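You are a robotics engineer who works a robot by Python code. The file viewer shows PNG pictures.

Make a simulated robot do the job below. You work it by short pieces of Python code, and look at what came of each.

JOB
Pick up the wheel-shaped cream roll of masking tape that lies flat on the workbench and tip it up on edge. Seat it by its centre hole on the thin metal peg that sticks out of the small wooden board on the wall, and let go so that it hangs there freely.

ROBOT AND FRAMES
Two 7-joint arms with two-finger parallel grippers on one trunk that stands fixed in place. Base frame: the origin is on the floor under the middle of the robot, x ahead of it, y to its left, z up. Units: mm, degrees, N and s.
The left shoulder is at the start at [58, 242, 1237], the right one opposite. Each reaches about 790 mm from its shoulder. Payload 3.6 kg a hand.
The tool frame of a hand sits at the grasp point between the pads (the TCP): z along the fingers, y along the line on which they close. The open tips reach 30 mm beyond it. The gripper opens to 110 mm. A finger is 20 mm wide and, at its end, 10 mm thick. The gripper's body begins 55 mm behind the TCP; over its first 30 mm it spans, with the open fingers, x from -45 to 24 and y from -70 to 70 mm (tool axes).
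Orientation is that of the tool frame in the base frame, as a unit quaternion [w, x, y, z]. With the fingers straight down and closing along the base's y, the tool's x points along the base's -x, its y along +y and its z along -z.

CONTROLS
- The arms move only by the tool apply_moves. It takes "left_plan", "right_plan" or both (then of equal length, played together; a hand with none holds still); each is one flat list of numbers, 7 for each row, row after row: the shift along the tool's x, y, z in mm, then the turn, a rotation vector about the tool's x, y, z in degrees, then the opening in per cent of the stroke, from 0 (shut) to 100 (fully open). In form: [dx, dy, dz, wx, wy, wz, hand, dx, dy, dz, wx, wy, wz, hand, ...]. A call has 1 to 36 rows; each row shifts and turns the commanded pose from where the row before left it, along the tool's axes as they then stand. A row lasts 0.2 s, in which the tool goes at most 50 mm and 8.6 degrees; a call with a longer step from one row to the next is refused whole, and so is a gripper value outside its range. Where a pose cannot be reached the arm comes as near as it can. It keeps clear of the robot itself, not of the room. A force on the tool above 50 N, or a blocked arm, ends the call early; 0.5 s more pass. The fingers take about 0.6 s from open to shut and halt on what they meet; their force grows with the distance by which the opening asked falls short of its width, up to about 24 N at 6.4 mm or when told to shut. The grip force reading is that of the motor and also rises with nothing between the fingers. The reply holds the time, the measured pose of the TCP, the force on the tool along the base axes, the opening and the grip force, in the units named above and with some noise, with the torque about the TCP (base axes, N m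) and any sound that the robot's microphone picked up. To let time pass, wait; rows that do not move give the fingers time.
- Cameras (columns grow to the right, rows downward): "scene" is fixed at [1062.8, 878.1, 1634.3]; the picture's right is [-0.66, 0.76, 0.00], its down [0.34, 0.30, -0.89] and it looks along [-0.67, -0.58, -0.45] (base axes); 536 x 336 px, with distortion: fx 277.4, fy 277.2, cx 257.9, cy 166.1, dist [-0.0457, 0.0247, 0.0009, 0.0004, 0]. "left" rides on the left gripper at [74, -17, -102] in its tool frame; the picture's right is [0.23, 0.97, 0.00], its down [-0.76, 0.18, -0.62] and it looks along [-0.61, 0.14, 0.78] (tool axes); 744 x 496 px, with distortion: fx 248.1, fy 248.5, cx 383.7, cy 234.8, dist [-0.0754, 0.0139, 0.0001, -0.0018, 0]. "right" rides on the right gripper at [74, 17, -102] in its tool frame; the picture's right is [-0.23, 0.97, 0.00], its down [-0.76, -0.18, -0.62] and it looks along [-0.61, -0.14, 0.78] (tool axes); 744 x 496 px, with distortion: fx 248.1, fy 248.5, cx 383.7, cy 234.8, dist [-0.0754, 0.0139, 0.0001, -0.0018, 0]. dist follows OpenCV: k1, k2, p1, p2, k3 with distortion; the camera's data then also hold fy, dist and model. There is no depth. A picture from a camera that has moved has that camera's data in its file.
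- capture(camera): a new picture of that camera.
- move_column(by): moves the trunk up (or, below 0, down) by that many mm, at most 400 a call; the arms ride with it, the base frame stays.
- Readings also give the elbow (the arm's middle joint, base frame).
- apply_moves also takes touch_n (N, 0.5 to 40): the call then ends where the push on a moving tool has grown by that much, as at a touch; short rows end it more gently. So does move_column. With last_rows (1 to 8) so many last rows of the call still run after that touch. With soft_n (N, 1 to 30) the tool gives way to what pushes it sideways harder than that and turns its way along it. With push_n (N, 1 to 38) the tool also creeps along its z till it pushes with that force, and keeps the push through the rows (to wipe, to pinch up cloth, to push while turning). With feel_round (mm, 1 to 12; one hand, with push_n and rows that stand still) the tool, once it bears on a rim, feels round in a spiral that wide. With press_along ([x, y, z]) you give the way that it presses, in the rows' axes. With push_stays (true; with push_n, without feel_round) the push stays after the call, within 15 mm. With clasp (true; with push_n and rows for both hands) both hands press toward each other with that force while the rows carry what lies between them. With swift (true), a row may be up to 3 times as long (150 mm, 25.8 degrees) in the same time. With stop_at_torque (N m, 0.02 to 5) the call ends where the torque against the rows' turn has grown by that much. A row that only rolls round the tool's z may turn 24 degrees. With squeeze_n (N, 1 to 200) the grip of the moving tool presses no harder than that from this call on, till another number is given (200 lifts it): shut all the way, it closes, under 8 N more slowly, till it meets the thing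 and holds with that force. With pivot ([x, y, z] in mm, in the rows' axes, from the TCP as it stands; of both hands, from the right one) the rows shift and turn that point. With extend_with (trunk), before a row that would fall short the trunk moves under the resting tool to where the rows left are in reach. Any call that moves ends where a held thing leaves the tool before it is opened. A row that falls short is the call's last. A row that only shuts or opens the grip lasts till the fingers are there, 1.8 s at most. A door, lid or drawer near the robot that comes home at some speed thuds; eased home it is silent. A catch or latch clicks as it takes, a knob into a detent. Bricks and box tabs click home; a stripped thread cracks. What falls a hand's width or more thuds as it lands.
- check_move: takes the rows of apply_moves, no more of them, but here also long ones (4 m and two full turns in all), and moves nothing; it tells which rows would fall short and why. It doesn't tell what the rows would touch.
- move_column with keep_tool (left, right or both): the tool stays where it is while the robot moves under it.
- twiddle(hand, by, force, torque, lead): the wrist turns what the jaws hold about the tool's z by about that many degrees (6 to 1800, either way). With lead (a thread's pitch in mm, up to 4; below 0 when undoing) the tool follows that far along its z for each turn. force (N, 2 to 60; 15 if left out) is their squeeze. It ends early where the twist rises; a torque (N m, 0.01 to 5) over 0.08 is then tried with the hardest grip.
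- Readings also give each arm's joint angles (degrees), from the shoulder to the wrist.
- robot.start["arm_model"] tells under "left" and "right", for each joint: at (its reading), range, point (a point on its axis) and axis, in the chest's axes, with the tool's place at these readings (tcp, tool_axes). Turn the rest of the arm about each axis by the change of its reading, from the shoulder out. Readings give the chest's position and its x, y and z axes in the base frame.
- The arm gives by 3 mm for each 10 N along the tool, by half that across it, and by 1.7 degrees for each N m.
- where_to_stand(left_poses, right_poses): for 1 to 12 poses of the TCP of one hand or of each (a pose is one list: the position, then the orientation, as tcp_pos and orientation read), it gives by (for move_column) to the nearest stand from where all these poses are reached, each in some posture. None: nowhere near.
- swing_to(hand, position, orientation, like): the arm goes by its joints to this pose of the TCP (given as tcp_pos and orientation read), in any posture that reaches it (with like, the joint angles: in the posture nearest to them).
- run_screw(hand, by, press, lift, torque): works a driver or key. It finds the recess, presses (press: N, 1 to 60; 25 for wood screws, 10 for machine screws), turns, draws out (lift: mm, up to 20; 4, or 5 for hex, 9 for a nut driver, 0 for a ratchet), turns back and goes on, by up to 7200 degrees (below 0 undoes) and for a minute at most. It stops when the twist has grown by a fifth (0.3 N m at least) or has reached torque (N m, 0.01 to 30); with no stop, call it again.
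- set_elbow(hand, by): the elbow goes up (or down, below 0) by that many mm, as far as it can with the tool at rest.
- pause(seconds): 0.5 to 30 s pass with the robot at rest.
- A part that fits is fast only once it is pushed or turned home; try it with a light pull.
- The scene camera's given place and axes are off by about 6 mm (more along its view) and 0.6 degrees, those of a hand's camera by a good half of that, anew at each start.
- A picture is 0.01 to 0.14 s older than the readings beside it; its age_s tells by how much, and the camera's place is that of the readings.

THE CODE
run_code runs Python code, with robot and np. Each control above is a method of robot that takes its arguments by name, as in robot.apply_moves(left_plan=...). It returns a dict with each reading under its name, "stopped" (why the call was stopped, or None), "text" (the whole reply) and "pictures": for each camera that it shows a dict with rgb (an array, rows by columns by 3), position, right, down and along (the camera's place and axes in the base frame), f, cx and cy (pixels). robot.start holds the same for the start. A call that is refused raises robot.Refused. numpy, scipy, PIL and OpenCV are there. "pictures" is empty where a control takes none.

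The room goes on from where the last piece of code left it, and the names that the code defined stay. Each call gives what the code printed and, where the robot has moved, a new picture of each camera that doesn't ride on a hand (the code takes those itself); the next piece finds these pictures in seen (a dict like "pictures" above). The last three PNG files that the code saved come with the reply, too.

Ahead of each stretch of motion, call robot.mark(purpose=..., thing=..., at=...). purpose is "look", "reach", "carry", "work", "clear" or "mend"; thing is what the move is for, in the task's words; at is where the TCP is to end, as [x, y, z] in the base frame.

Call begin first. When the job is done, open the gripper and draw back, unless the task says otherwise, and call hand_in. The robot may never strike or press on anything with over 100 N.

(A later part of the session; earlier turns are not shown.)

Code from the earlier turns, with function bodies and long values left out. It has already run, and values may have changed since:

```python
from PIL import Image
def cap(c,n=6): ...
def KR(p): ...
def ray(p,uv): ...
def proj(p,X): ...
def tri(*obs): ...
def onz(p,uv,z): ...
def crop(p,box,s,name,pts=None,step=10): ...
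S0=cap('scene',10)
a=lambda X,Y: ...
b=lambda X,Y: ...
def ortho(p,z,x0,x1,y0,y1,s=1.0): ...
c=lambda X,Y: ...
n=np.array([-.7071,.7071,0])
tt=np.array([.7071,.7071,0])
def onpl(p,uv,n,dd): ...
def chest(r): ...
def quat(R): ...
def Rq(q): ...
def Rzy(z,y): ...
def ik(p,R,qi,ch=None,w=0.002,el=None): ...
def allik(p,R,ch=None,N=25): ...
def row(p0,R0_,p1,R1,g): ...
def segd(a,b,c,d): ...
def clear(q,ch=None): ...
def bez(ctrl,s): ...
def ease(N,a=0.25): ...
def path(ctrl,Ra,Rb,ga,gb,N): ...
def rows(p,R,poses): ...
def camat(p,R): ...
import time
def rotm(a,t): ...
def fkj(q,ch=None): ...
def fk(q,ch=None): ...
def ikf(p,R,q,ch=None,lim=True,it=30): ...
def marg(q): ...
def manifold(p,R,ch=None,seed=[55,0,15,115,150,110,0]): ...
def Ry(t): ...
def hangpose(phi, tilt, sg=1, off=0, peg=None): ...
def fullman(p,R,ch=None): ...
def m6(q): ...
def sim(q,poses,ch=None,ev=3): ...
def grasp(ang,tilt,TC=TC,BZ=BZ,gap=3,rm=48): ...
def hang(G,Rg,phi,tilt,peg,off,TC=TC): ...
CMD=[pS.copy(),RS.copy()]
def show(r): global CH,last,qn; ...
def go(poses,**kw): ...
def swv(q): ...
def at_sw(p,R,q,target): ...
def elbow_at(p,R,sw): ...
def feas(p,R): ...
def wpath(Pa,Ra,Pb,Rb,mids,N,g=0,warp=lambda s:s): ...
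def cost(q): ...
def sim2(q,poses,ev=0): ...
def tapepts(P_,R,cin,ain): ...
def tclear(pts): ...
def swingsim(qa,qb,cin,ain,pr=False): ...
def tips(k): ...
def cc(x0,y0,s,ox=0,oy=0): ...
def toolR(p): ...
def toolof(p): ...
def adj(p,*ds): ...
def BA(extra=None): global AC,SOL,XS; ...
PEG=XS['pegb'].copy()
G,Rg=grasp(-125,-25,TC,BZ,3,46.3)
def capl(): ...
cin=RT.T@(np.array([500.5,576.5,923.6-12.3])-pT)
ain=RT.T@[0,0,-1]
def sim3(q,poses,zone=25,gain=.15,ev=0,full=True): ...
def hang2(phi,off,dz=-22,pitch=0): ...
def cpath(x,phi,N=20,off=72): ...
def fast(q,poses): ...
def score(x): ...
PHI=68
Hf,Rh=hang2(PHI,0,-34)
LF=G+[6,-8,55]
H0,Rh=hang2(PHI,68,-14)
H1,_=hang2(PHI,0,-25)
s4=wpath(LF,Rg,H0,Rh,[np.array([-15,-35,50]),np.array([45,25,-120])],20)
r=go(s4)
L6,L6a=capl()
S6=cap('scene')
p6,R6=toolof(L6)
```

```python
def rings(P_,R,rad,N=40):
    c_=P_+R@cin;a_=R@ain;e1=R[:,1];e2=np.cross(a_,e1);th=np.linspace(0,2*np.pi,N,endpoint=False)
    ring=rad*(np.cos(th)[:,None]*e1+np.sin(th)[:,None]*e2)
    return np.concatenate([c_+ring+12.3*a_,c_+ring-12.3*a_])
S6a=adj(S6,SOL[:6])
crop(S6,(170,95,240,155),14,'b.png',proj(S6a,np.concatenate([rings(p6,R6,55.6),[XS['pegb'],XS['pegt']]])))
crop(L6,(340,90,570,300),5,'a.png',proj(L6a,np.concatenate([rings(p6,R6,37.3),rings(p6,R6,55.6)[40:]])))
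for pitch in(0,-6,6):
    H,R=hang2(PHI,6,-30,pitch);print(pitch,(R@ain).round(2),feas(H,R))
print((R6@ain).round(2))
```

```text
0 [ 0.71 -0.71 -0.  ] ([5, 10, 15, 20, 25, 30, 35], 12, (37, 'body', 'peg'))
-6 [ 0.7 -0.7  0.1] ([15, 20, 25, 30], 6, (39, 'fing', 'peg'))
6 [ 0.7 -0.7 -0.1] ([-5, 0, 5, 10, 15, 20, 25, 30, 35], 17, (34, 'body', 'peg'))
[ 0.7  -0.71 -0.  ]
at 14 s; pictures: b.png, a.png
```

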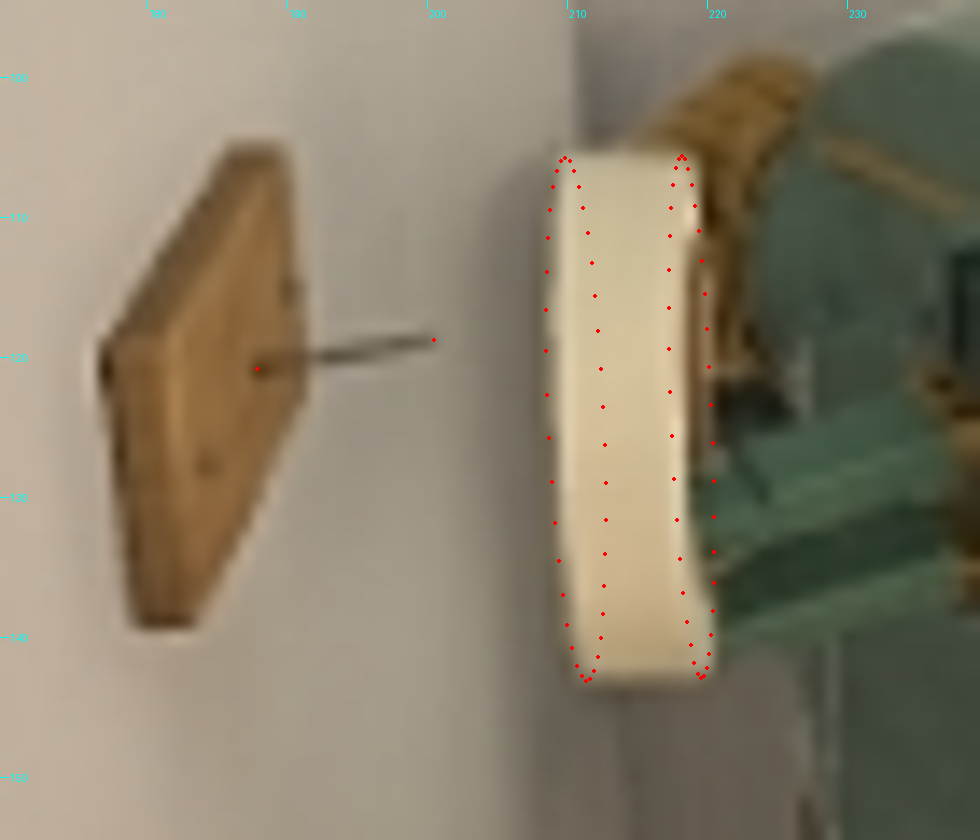

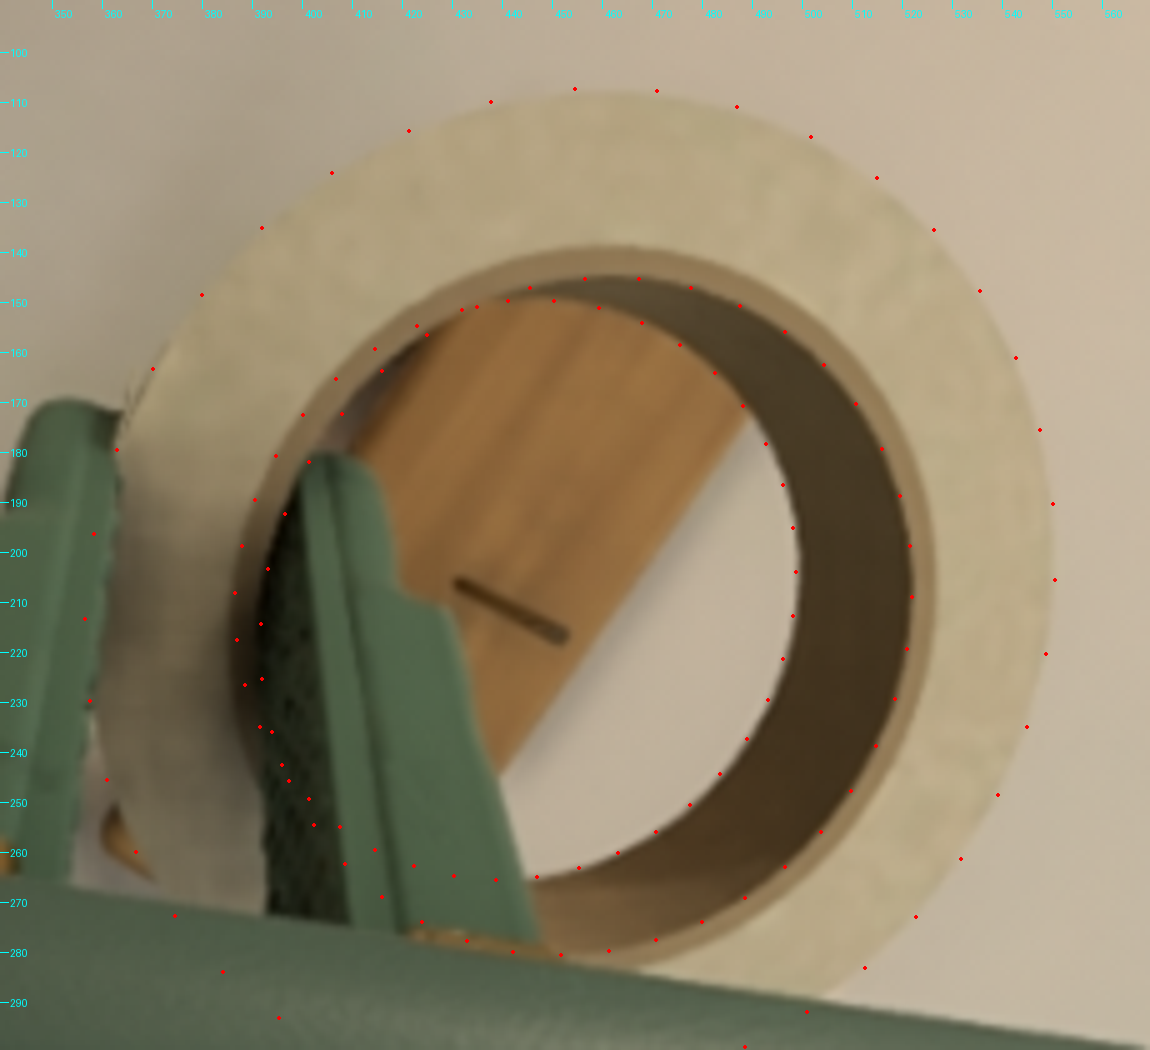

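```python
offs=p6-CMD[0];print(offs)
H1,Rp=hang2(PHI,8,1360-PEG[2],7);H1=H1-offs
s5=path([CMD[0],CMD[0]-n*45+[0,0,-4],H1],CMD[1],Rp,0,0,7)
for p,R,g in s5:
    c_=p+offs+R@cin;print(round((c_-PEG)@n,1),round((c_-PEG)@tt,1),round(c_[2]+37.5,1))
print(sim3(qn,s5,15,.2),robot.check_move(left_plan=rows(*CMD,s5))['text'])
robot.mark(purpose='carry',thing='roll of masking tape',at=[float(x) for x in (H1+[0,0,-4]).round()])
r=go(s5)
L7,L7a=capl();S7=cap('scene')
p7,R7=toolof(L7);c_=p7+R7@cin;print(p7,(c_-PEG)@n,(c_-PEG)@tt,c_[2],R7@ain)
crop(L7,(340,90,570,300),5,'a.png',proj(L7a,[XS['pegb'],XS['pegt']]))
crop(S7,(170,95,240,155),14,'b.png',proj(S6a,[XS['pegb'],XS['pegt']]))
```

```text
[ 1.68405651 -2.32359684  0.46247452]
74.2 -0.5 1412.5
60.5 -0.4 1410.6
47.0 -0.4 1408.0
36.1 -0.3 1405.0
28.0 -0.2 1401.7
23.2 -0.0 1398.6
22.0 0.0 1397.5
rows 7 max step 13.0 1.3
(array([ 65.23692571, -11.6610951 ,  15.54934876, 121.87507046,
       135.99753419, 143.81033478,  30.75459836]), (34, 'fing', 'peg'), np.float64(9.5), 0, 3, 19) every row is in reach
rows 7 max step 13.0 1.3
clock: 16.7
left_tcp_pos: [541.9, 215.0, 1325.8]
left_orientation: [0.544, 0.581, 0.543, 0.266]
left_wrist_force: [-0.4, 0.2, -1.2]
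left_ft_torque: [-0.01, 0.03, 0.0]
left_gripper_width: 17.9
left_grasp_force: 23.3
left_joint angles: [65.2, -11.8, 15.6, 121.6, 136.8, 142.7, 31.3]
left_elbow: [336.8, 187.6, 1103.1]
left joints allow a turn about the tool's z of: [230.0, -150.0]
trunk travel left (down, up): [-352.0, 411.0]
chest position: [37.0, -0.6, 1239.5]
chest axes: [[0.9945, 0.0, -0.1045], [0.0, 1.0, 0.0001], [0.1045, -0.0001, 0.9945]]
stopped None clear (37, 'fing', 'peg', 'wall', 28, 'fing')
cmd [ 540.9  214.9 1324.4] rot err [-0.21 -0.07  0.15]
[ 542.21783282  215.15791596 1325.05477389] 24.129915975069938 1.4240593385081823 1360.3858436525095 [ 0.70242809 -0.70173521 -0.11900615]
at 17 s; pictures: scene, a.png, b.png
```

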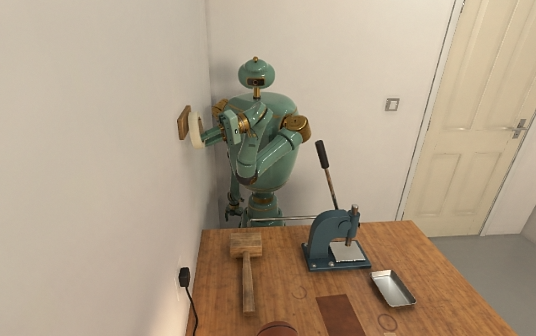

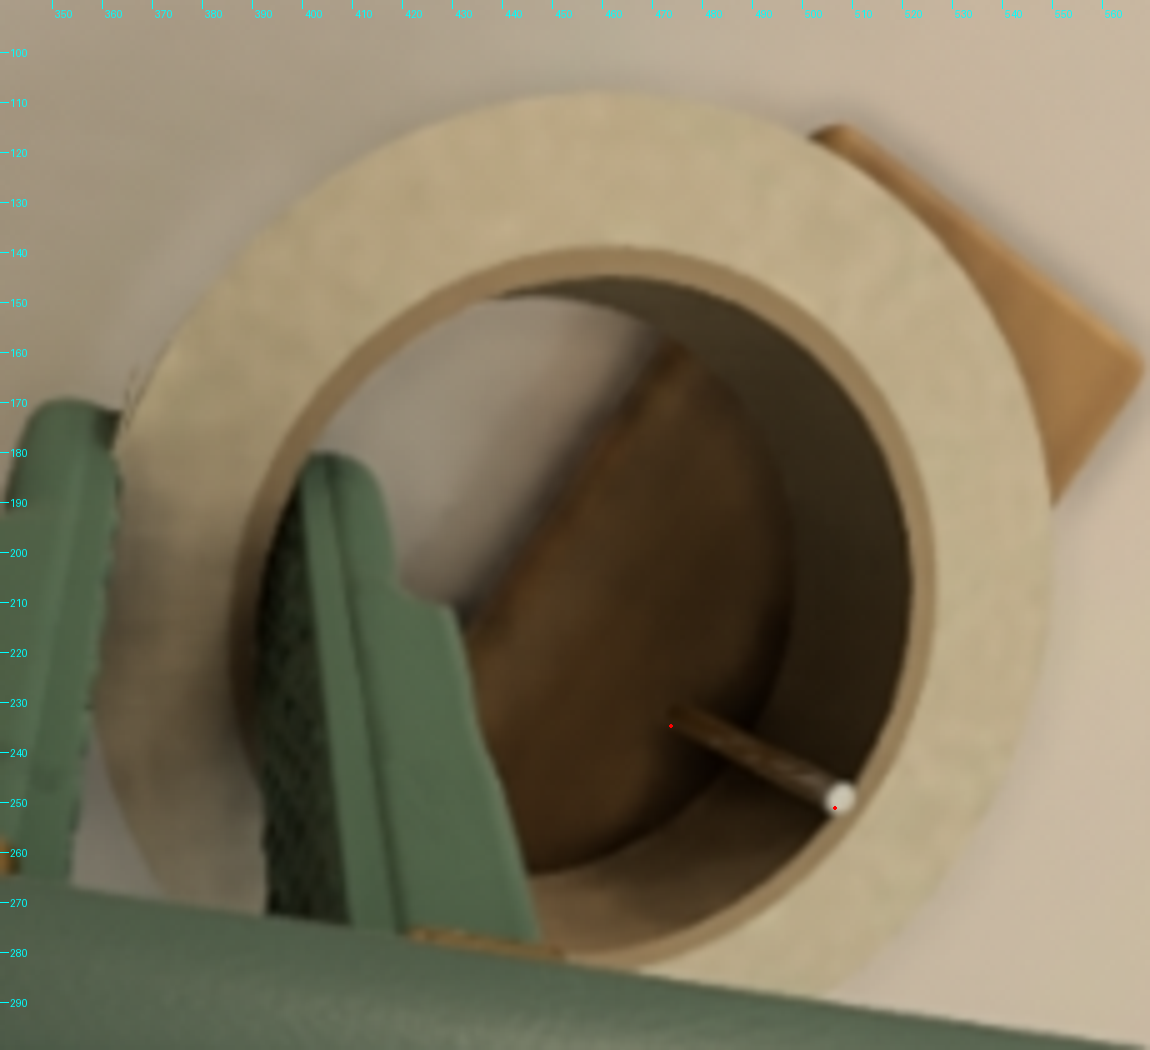

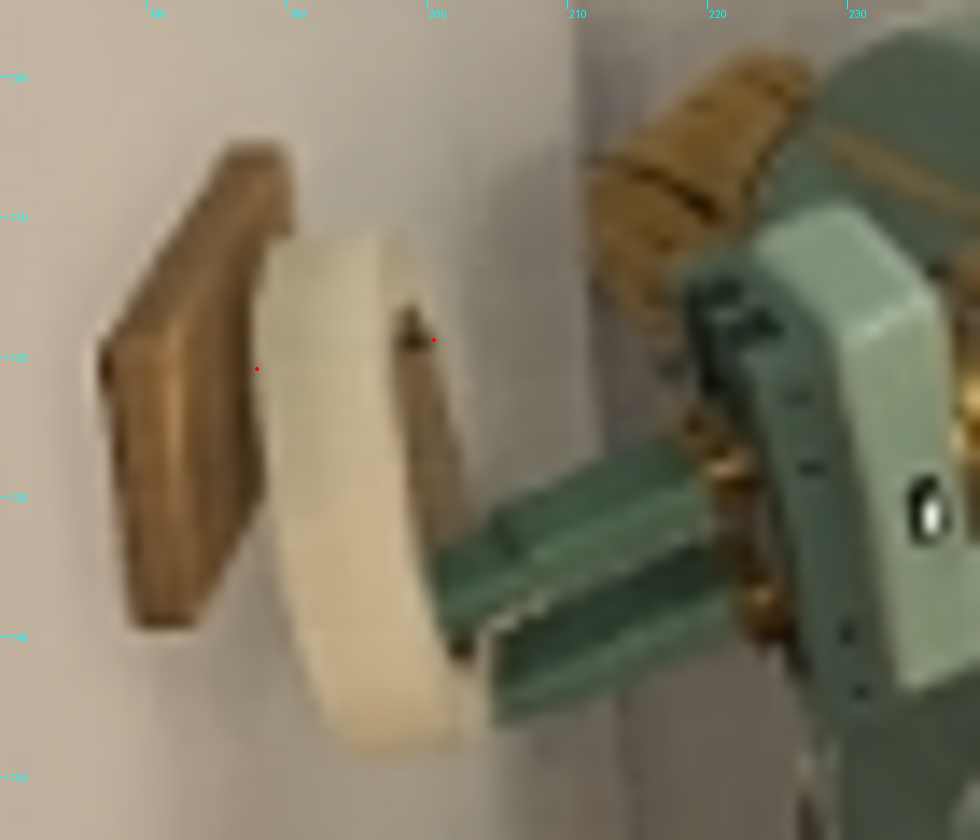

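```python
P0=CMD[0].copy();Z=np.array([0,0,1.])
r=go([(P0-n*2.5-Z*1.2,Rp,0),(P0-n*3.6-Z*3,Rp,0),(P0-n*3.8-Z*4.3,Rp,0),(P0-n*3.8-Z*5.3,Rp,0)],touch_n=2)
L8,L8a=capl();S8=cap('scene')
p8,R8=toolof(L8);c_=p8+R8@cin;print(p8,(c_-PEG)@n,(c_-PEG)@tt,c_[2],R8@ain)
rr=[robot.capture(camera='left') for i in range(12)]
if 'left_wrist_force' in rr[0]: print(np.mean([x['left_wrist_force'] for x in rr],0))
crop(L8,(340,90,570,300),5,'a.png',proj(L8a,np.concatenate([rings(p8,R8,37.5),[XS['pegb'],XS['pegt']]])))
crop(S8,(170,95,240,155),14,'b.png')
```

```text
rows 4 max step 2.8 0.0
clock: 18.2
left_tcp_pos: [544.5, 211.8, 1321.0]
left_orientation: [0.544, 0.581, 0.544, 0.266]
left_wrist_force: [0.1, -0.2, -1.1]
left_ft_torque: [0.02, 0.05, 0.0]
left_gripper_width: 17.9
left_grasp_force: 24.2
left_joint angles: [64.6, -13.1, 16.0, 121.4, 136.9, 141.1, 31.3]
left_elbow: [334.3, 178.9, 1099.5]
left joints allow a turn about the tool's z of: [230.0, -150.0]
trunk travel left (down, up): [-353.0, 410.0]
chest position: [37.0, -0.6, 1239.5]
chest axes: [[0.9945, 0.0, -0.1045], [0.0, 1.0, 0.0001], [0.1045, -0.0001, 0.9945]]
stopped in row 4 (left hand): the force on the tool changed by as much as was asked; the commanded pose now lies on the row's line, as far along as the tool got
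stopped stopped in row 4 (left hand): the force on the tool changed by as much as was asked; the commanded pose now lies on the row's line, as far along as the tool got clear (34, 'body', 'peg', 'wall', 24, 'fing')
cmd [ 544.5  211.8 1321. ] rot err [0. 0. 0.]
[ 545.7893973   212.40328476 1320.5440275 ] 19.648419944877972 1.9833364347086206 1355.8818289721899 [ 0.70297159 -0.7010645  -0.11974771]
at 18 s; pictures: scene, a.png, b.png
```

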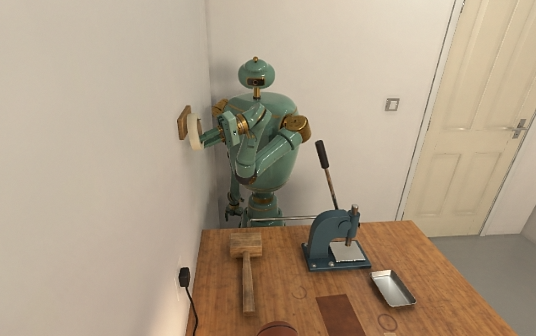

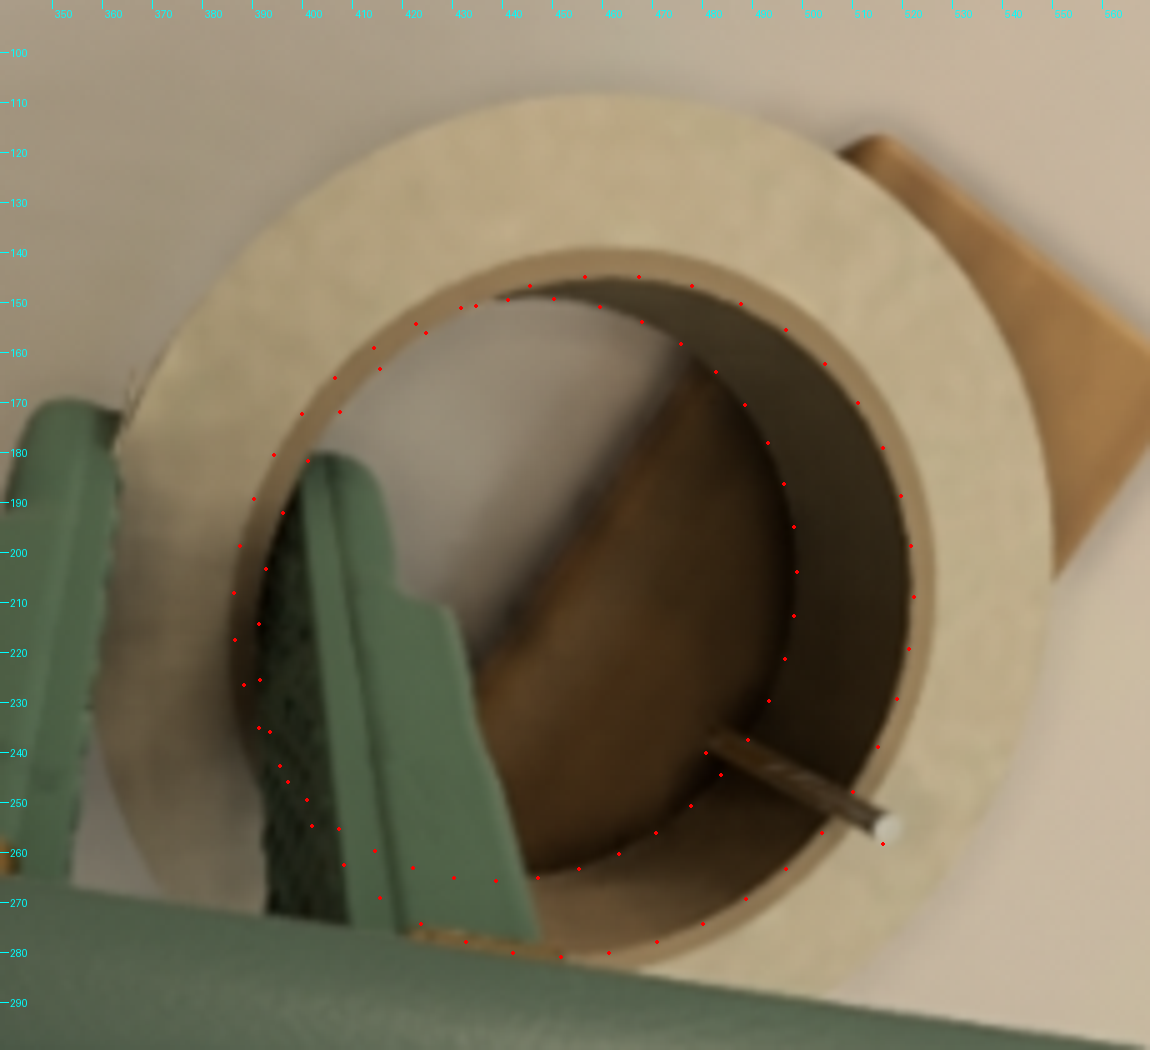

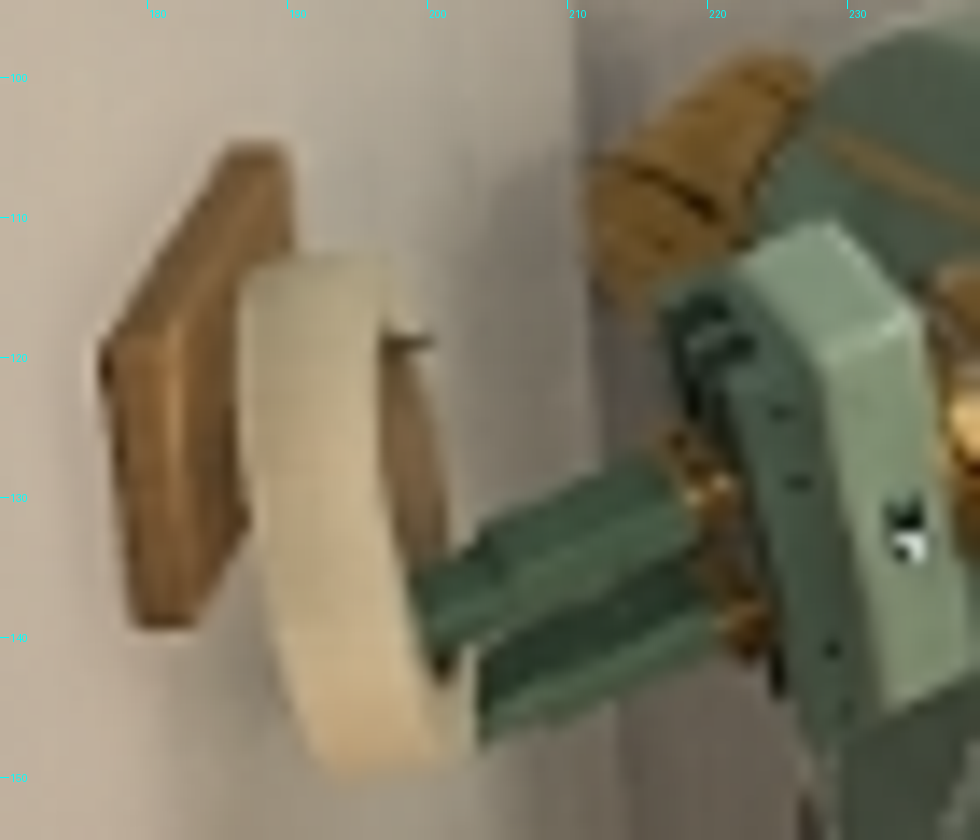

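```python
P0=CMD[0].copy();Rc=CMD[1];ax=Rc@ain
END=P0-ax*105+tt*5-Z*10
s6=path([P0,P0-ax*65,END],Rc,Rc,38,38,7)
print(sim3(qn,s6,15,.2),robot.check_move(left_plan=rows(*CMD,s6))['text'])
robot.mark(purpose='clear',thing='roll of masking tape',at=[float(x) for x in END.round()])
r=go([(P0,Rc,38)])
L9,L9a=capl();S9=cap('scene')
crop(L9,(300,80,590,310),4,'a.png')
crop(S9,(170,95,240,155),14,'b.png')
```

```text
rows 7 max step 21.6 0.0
(array([ 61.45785497,  11.68586019,  18.67399253, 130.81291006,
       152.15115316, 157.56090786,  36.09304879]), (39, 'body', 'peg'), np.float64(5.8), 0, 5, 39) every row is in reach
rows 1 max step 0.0 0.0
clock: 18.9
left_tcp_pos: [544.9, 211.7, 1320.7]
left_orientation: [0.544, 0.581, 0.544, 0.266]
left_wrist_force: [-1.3, 0.8, 0.0]
left_mean force: [-0.09, -0.1, -0.41]
left_ft_torque: [-0.03, -0.02, -0.01]
left_gripper_width: 41.7
left_grasp_force: 0.2
left_joint angles: [64.6, -13.1, 16.0, 121.4, 137.0, 140.9, 31.3]
left_elbow: [334.3, 178.9, 1099.5]
left joints allow a turn about the tool's z of: [230.0, -150.0]
trunk travel left (down, up): [-353.0, 410.0]
chest position: [36.9, -0.6, 1239.5]
chest axes: [[0.9945, 0.0, -0.1045], [0.0, 1.0, 0.0001], [0.1045, -0.0001, 0.9945]]
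stopped None clear (34, 'body', 'peg', 'wall', 24, 'fing')
cmd [ 544.5  211.8 1321. ] rot err [0. 0. 0.]
at 19 s; pictures: scene, a.png, b.png
```

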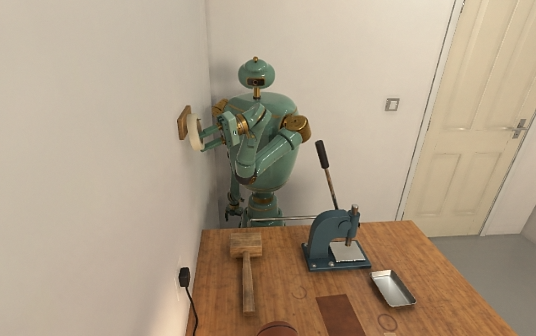

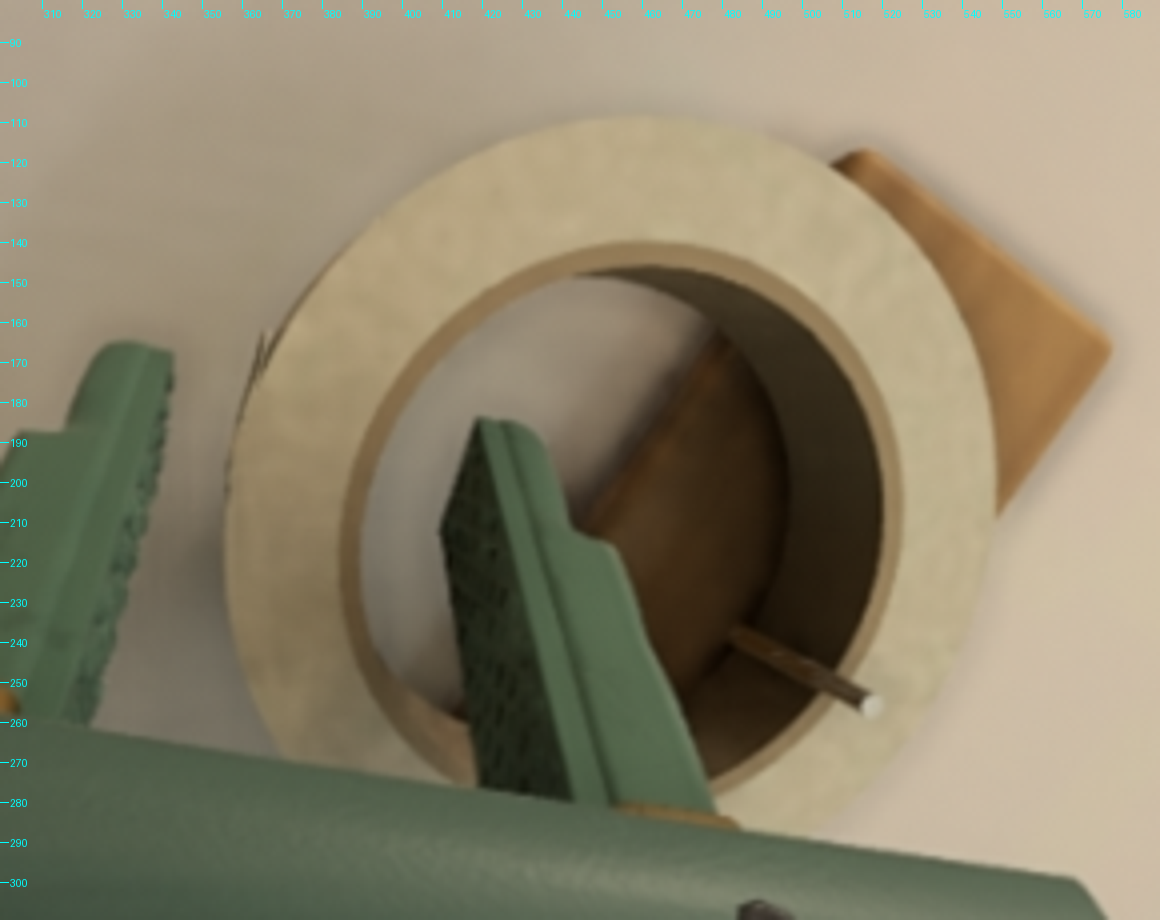

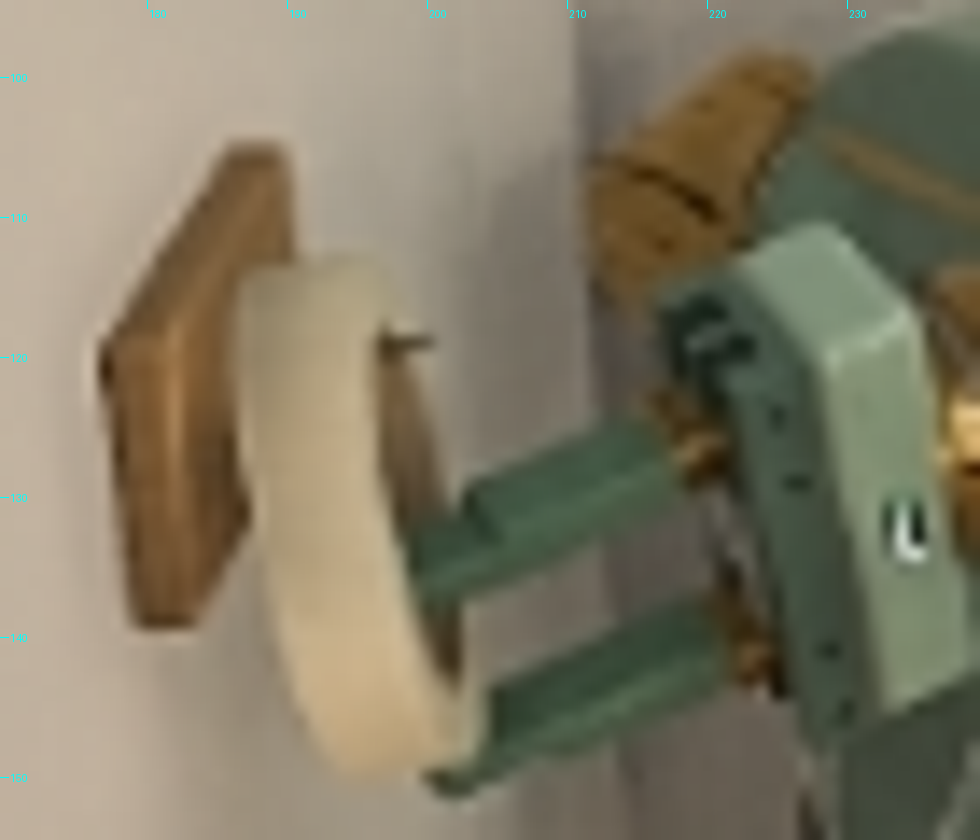

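```python
def retreat(d,dt,dz,yaw,N=8):
    END=P0-ax*d+tt*dt+Z*dz;out=[]
    for s in ease(N):
        w=max(0,(s-.3)/.7)
        out.append((bez([P0,P0-ax*45,P0-ax*90,END],s),rotm(Z,np.radians(yaw*w))@Rc,38+62*min(1,w)))
    return out
for o in[(130,0,-15,0),(130,10,-15,8),(130,15,-10,12),(130,0,0,8)]:
    s6=retreat(*o);print(o,sim3(qn,s6,15,.2),clear(sim3(qn,s6,15,.2)[0]),robot.check_move(left_plan=rows(*CMD,s6))['text'])
print([(round(-(p-P0)@ax),round(g)) for p,R,g in s6])
```

```text
rows 8 max step 22.3 0.0
(130, 0, -15, 0) (array([ 60.04946414,  16.44691742,  20.97651935, 133.42799661,
       156.31745612, 160.32564516,  37.35878027]), (38, 'body', 'peg'), np.float64(3.5), 0, 5, 47) (57, 'cam', 'lever', 'wall', 153, 'fing') every row is in reach
rows 8 max step 22.3 1.9
(130, 10, -15, 8) (array([ 59.55785229,  17.03997981,  17.26844158, 135.02628394,
       149.94560716, 157.28285693,  42.10132357]), (38, 'body', 'peg'), np.float64(5.1), 0, 5, 46) (60, 'cam', 'lever', 'wall', 154, 'fing') every row is in reach
rows 8 max step 22.3 2.9
(130, 15, -10, 12) (array([ 60.49312282,  17.71519579,  14.74362438, 135.03832658,
       145.35896982, 157.34296112,  43.60458117]), (38, 'body', 'peg'), np.float64(5.2), 0, 5, 46) (61, 'cam', 'lever', 'wall', 154, 'fing') every row is in reach
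rows 8 max step 22.3 1.9
(130, 0, 0, 8) (array([ 62.34560416,  20.50881208,  14.08466439, 135.16831817,
       150.96319932, 159.17344807,  45.96582975]), (38, 'body', 'peg'), np.float64(3.5), 0, 6, 51) (63, 'cam', 'lever', 'wall', 154, 'fing') every row is in reach
[(6, 38), (22, 38), (45, 41), (67, 56), (89, 70), (110, 85), (125, 96), (130, 100)]
at 19 s; pictures: scene
```

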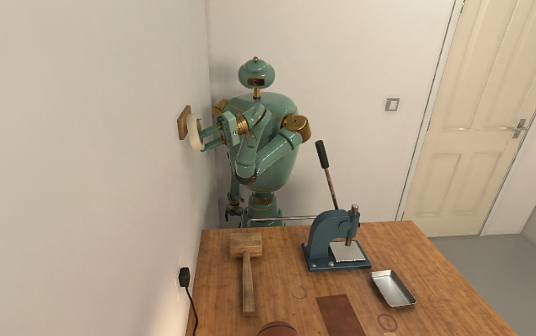

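```python
s6=retreat(130,10,-15,8)
robot.mark(purpose='clear',thing='roll of masking tape',at=[float(x) for x in s6[-1][0].round()])
r=go(s6)
La,_=capl();time.sleep(2);Lb,_=capl();Sb=cap('scene')
print('change',np.abs(La['rgb'][100:300,330:560].astype(int)-Lb['rgb'][100:300,330:560]).mean())
crop(Lb,(280,80,590,310),4,'a.png')
crop(Sb,(160,85,340,185),7,'b.png')
Image.fromarray(np.concatenate([S0['rgb'][130:,200:440],Sb['rgb'][130:,200:440]],1)).resize((1440,618),Image.BICUBIC).save('c.png')
```

```text
rows 8 max step 22.3 1.9
clock: 20.9
left_tcp_pos: [459.5, 309.9, 1321.2]
left_orientation: [0.523, 0.542, 0.584, 0.303]
left_wrist_force: [-0.5, 0.1, 0.6]
left_ft_torque: [0.0, -0.01, -0.03]
left_gripper_width: 110.2
left_grasp_force: 0.1
left_joint angles: [60.6, 14.7, 18.2, 135.3, 140.9, 165.0, 32.8]
left_elbow: [317.5, 330.3, 1087.7]
left joints allow a turn about the tool's z of: [230.0, -130.0]
trunk travel left (down, up): [-353.0, 410.0]
chest position: [36.8, -0.6, 1239.5]
chest axes: [[0.9945, 0.0, -0.1044], [0.0, 1.0, 0.0001], [0.1044, -0.0001, 0.9945]]
stopped None clear (60, 'cam', 'lever', 'wall', 154, 'fing')
cmd [ 460.2  310.1 1321.6] rot err [ 0.14  0.09 -0.  ]
change 0.37378260869565216
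at 21 s; pictures: scene, a.png, b.png, c.png
```

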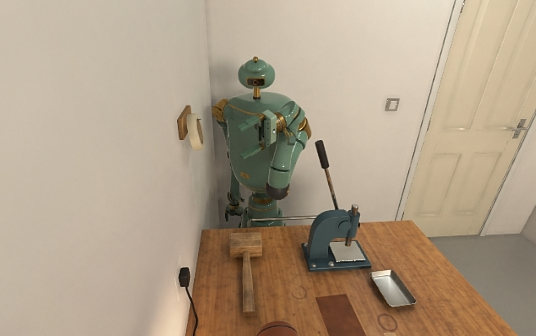

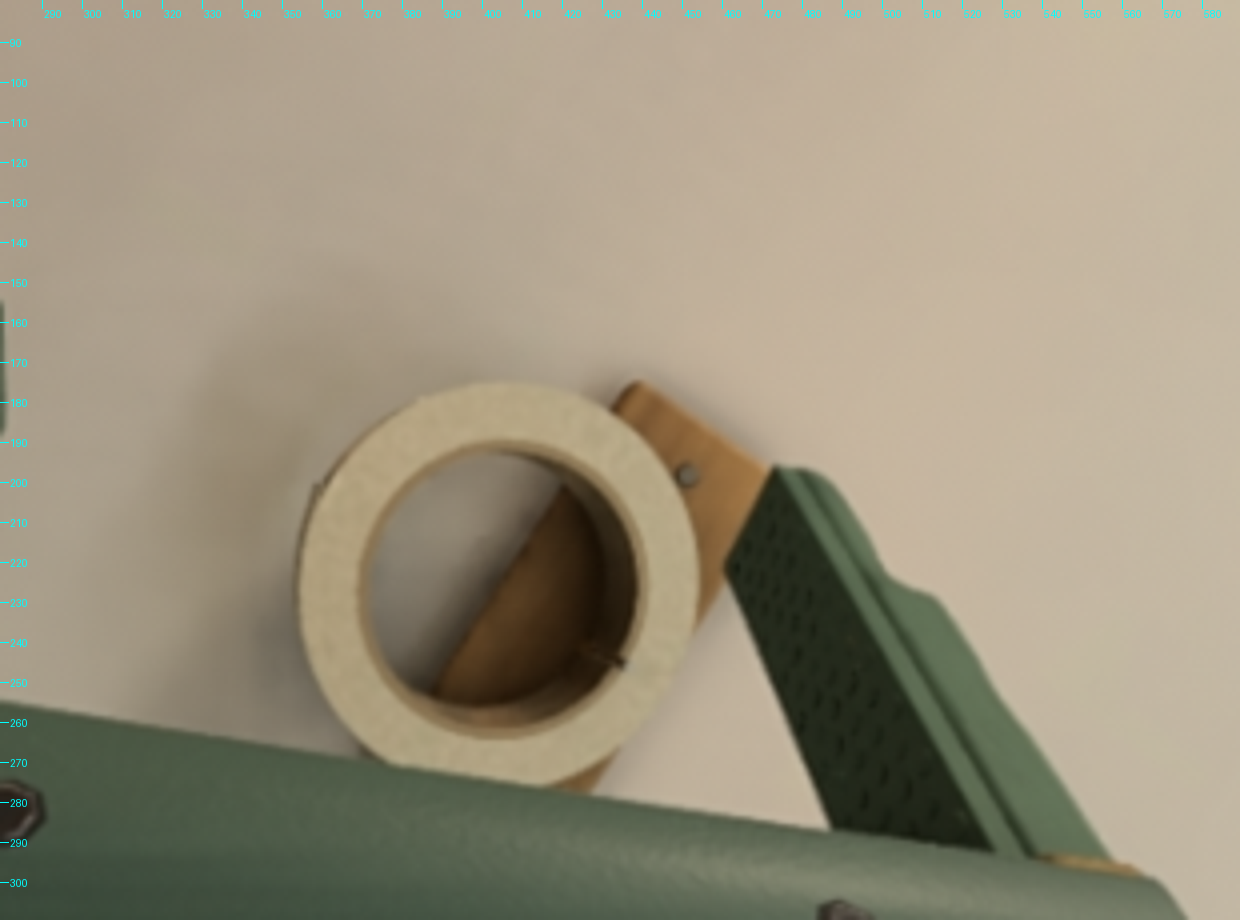

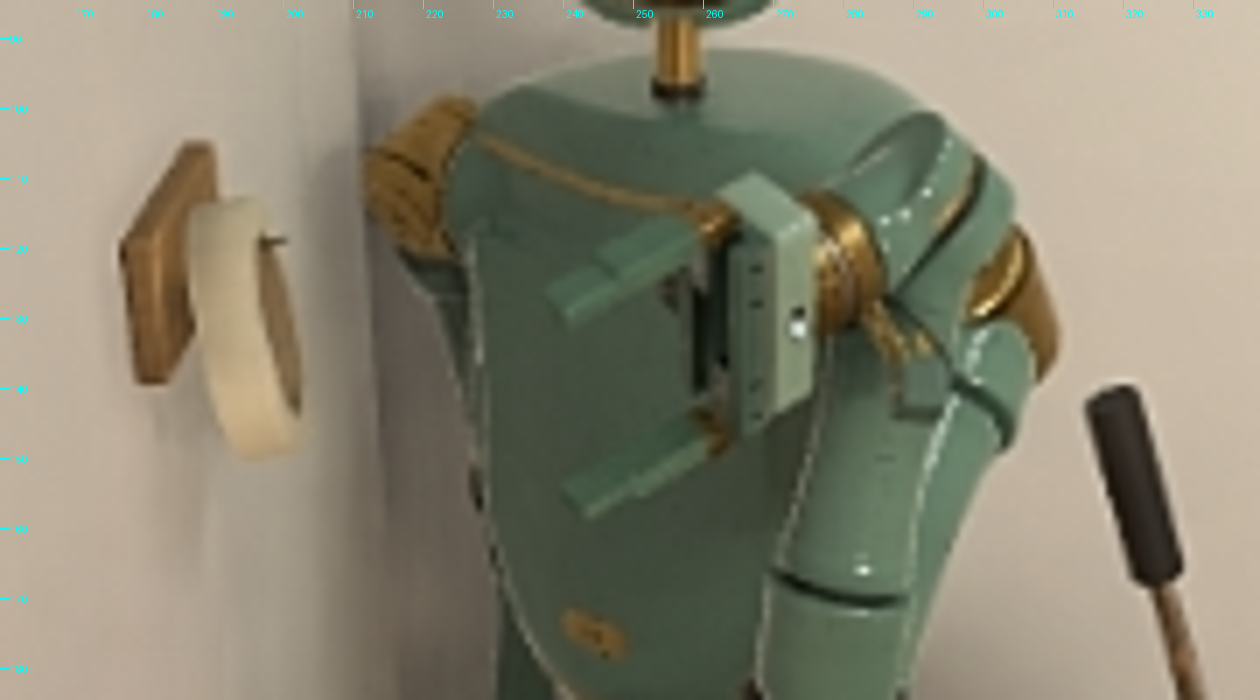

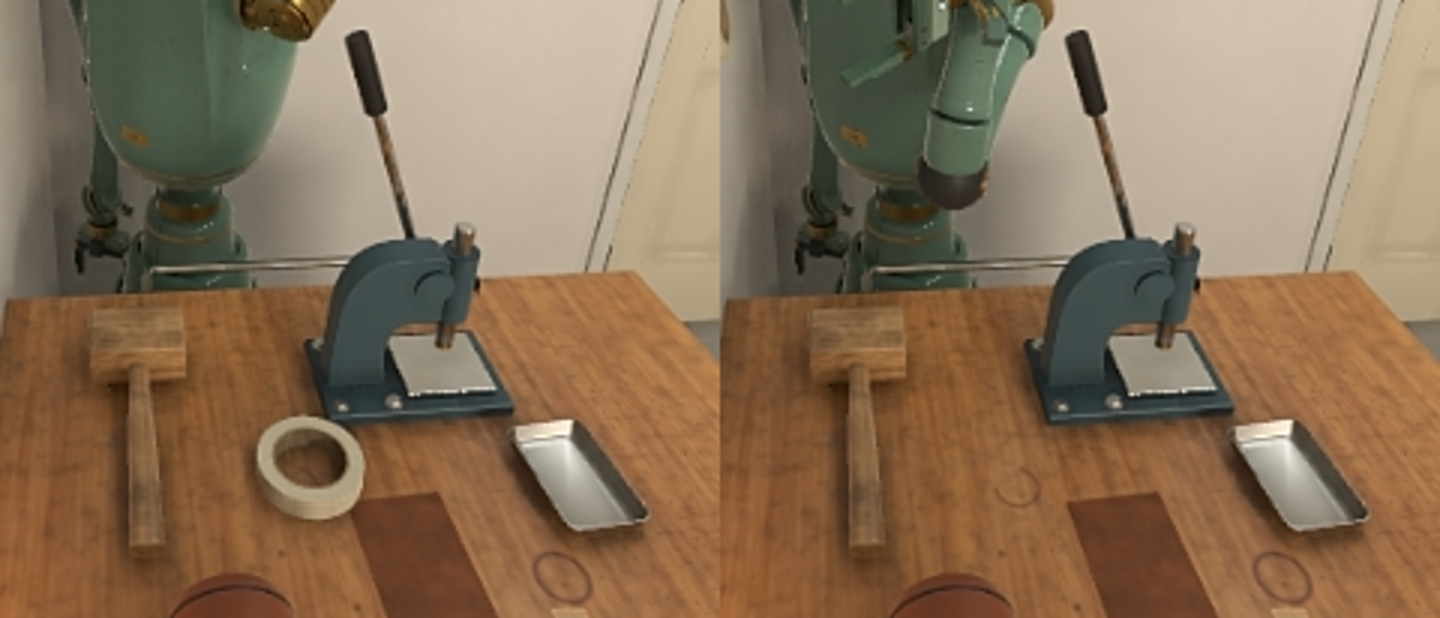

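Request:
hand_in()

```text
Handed in.
```

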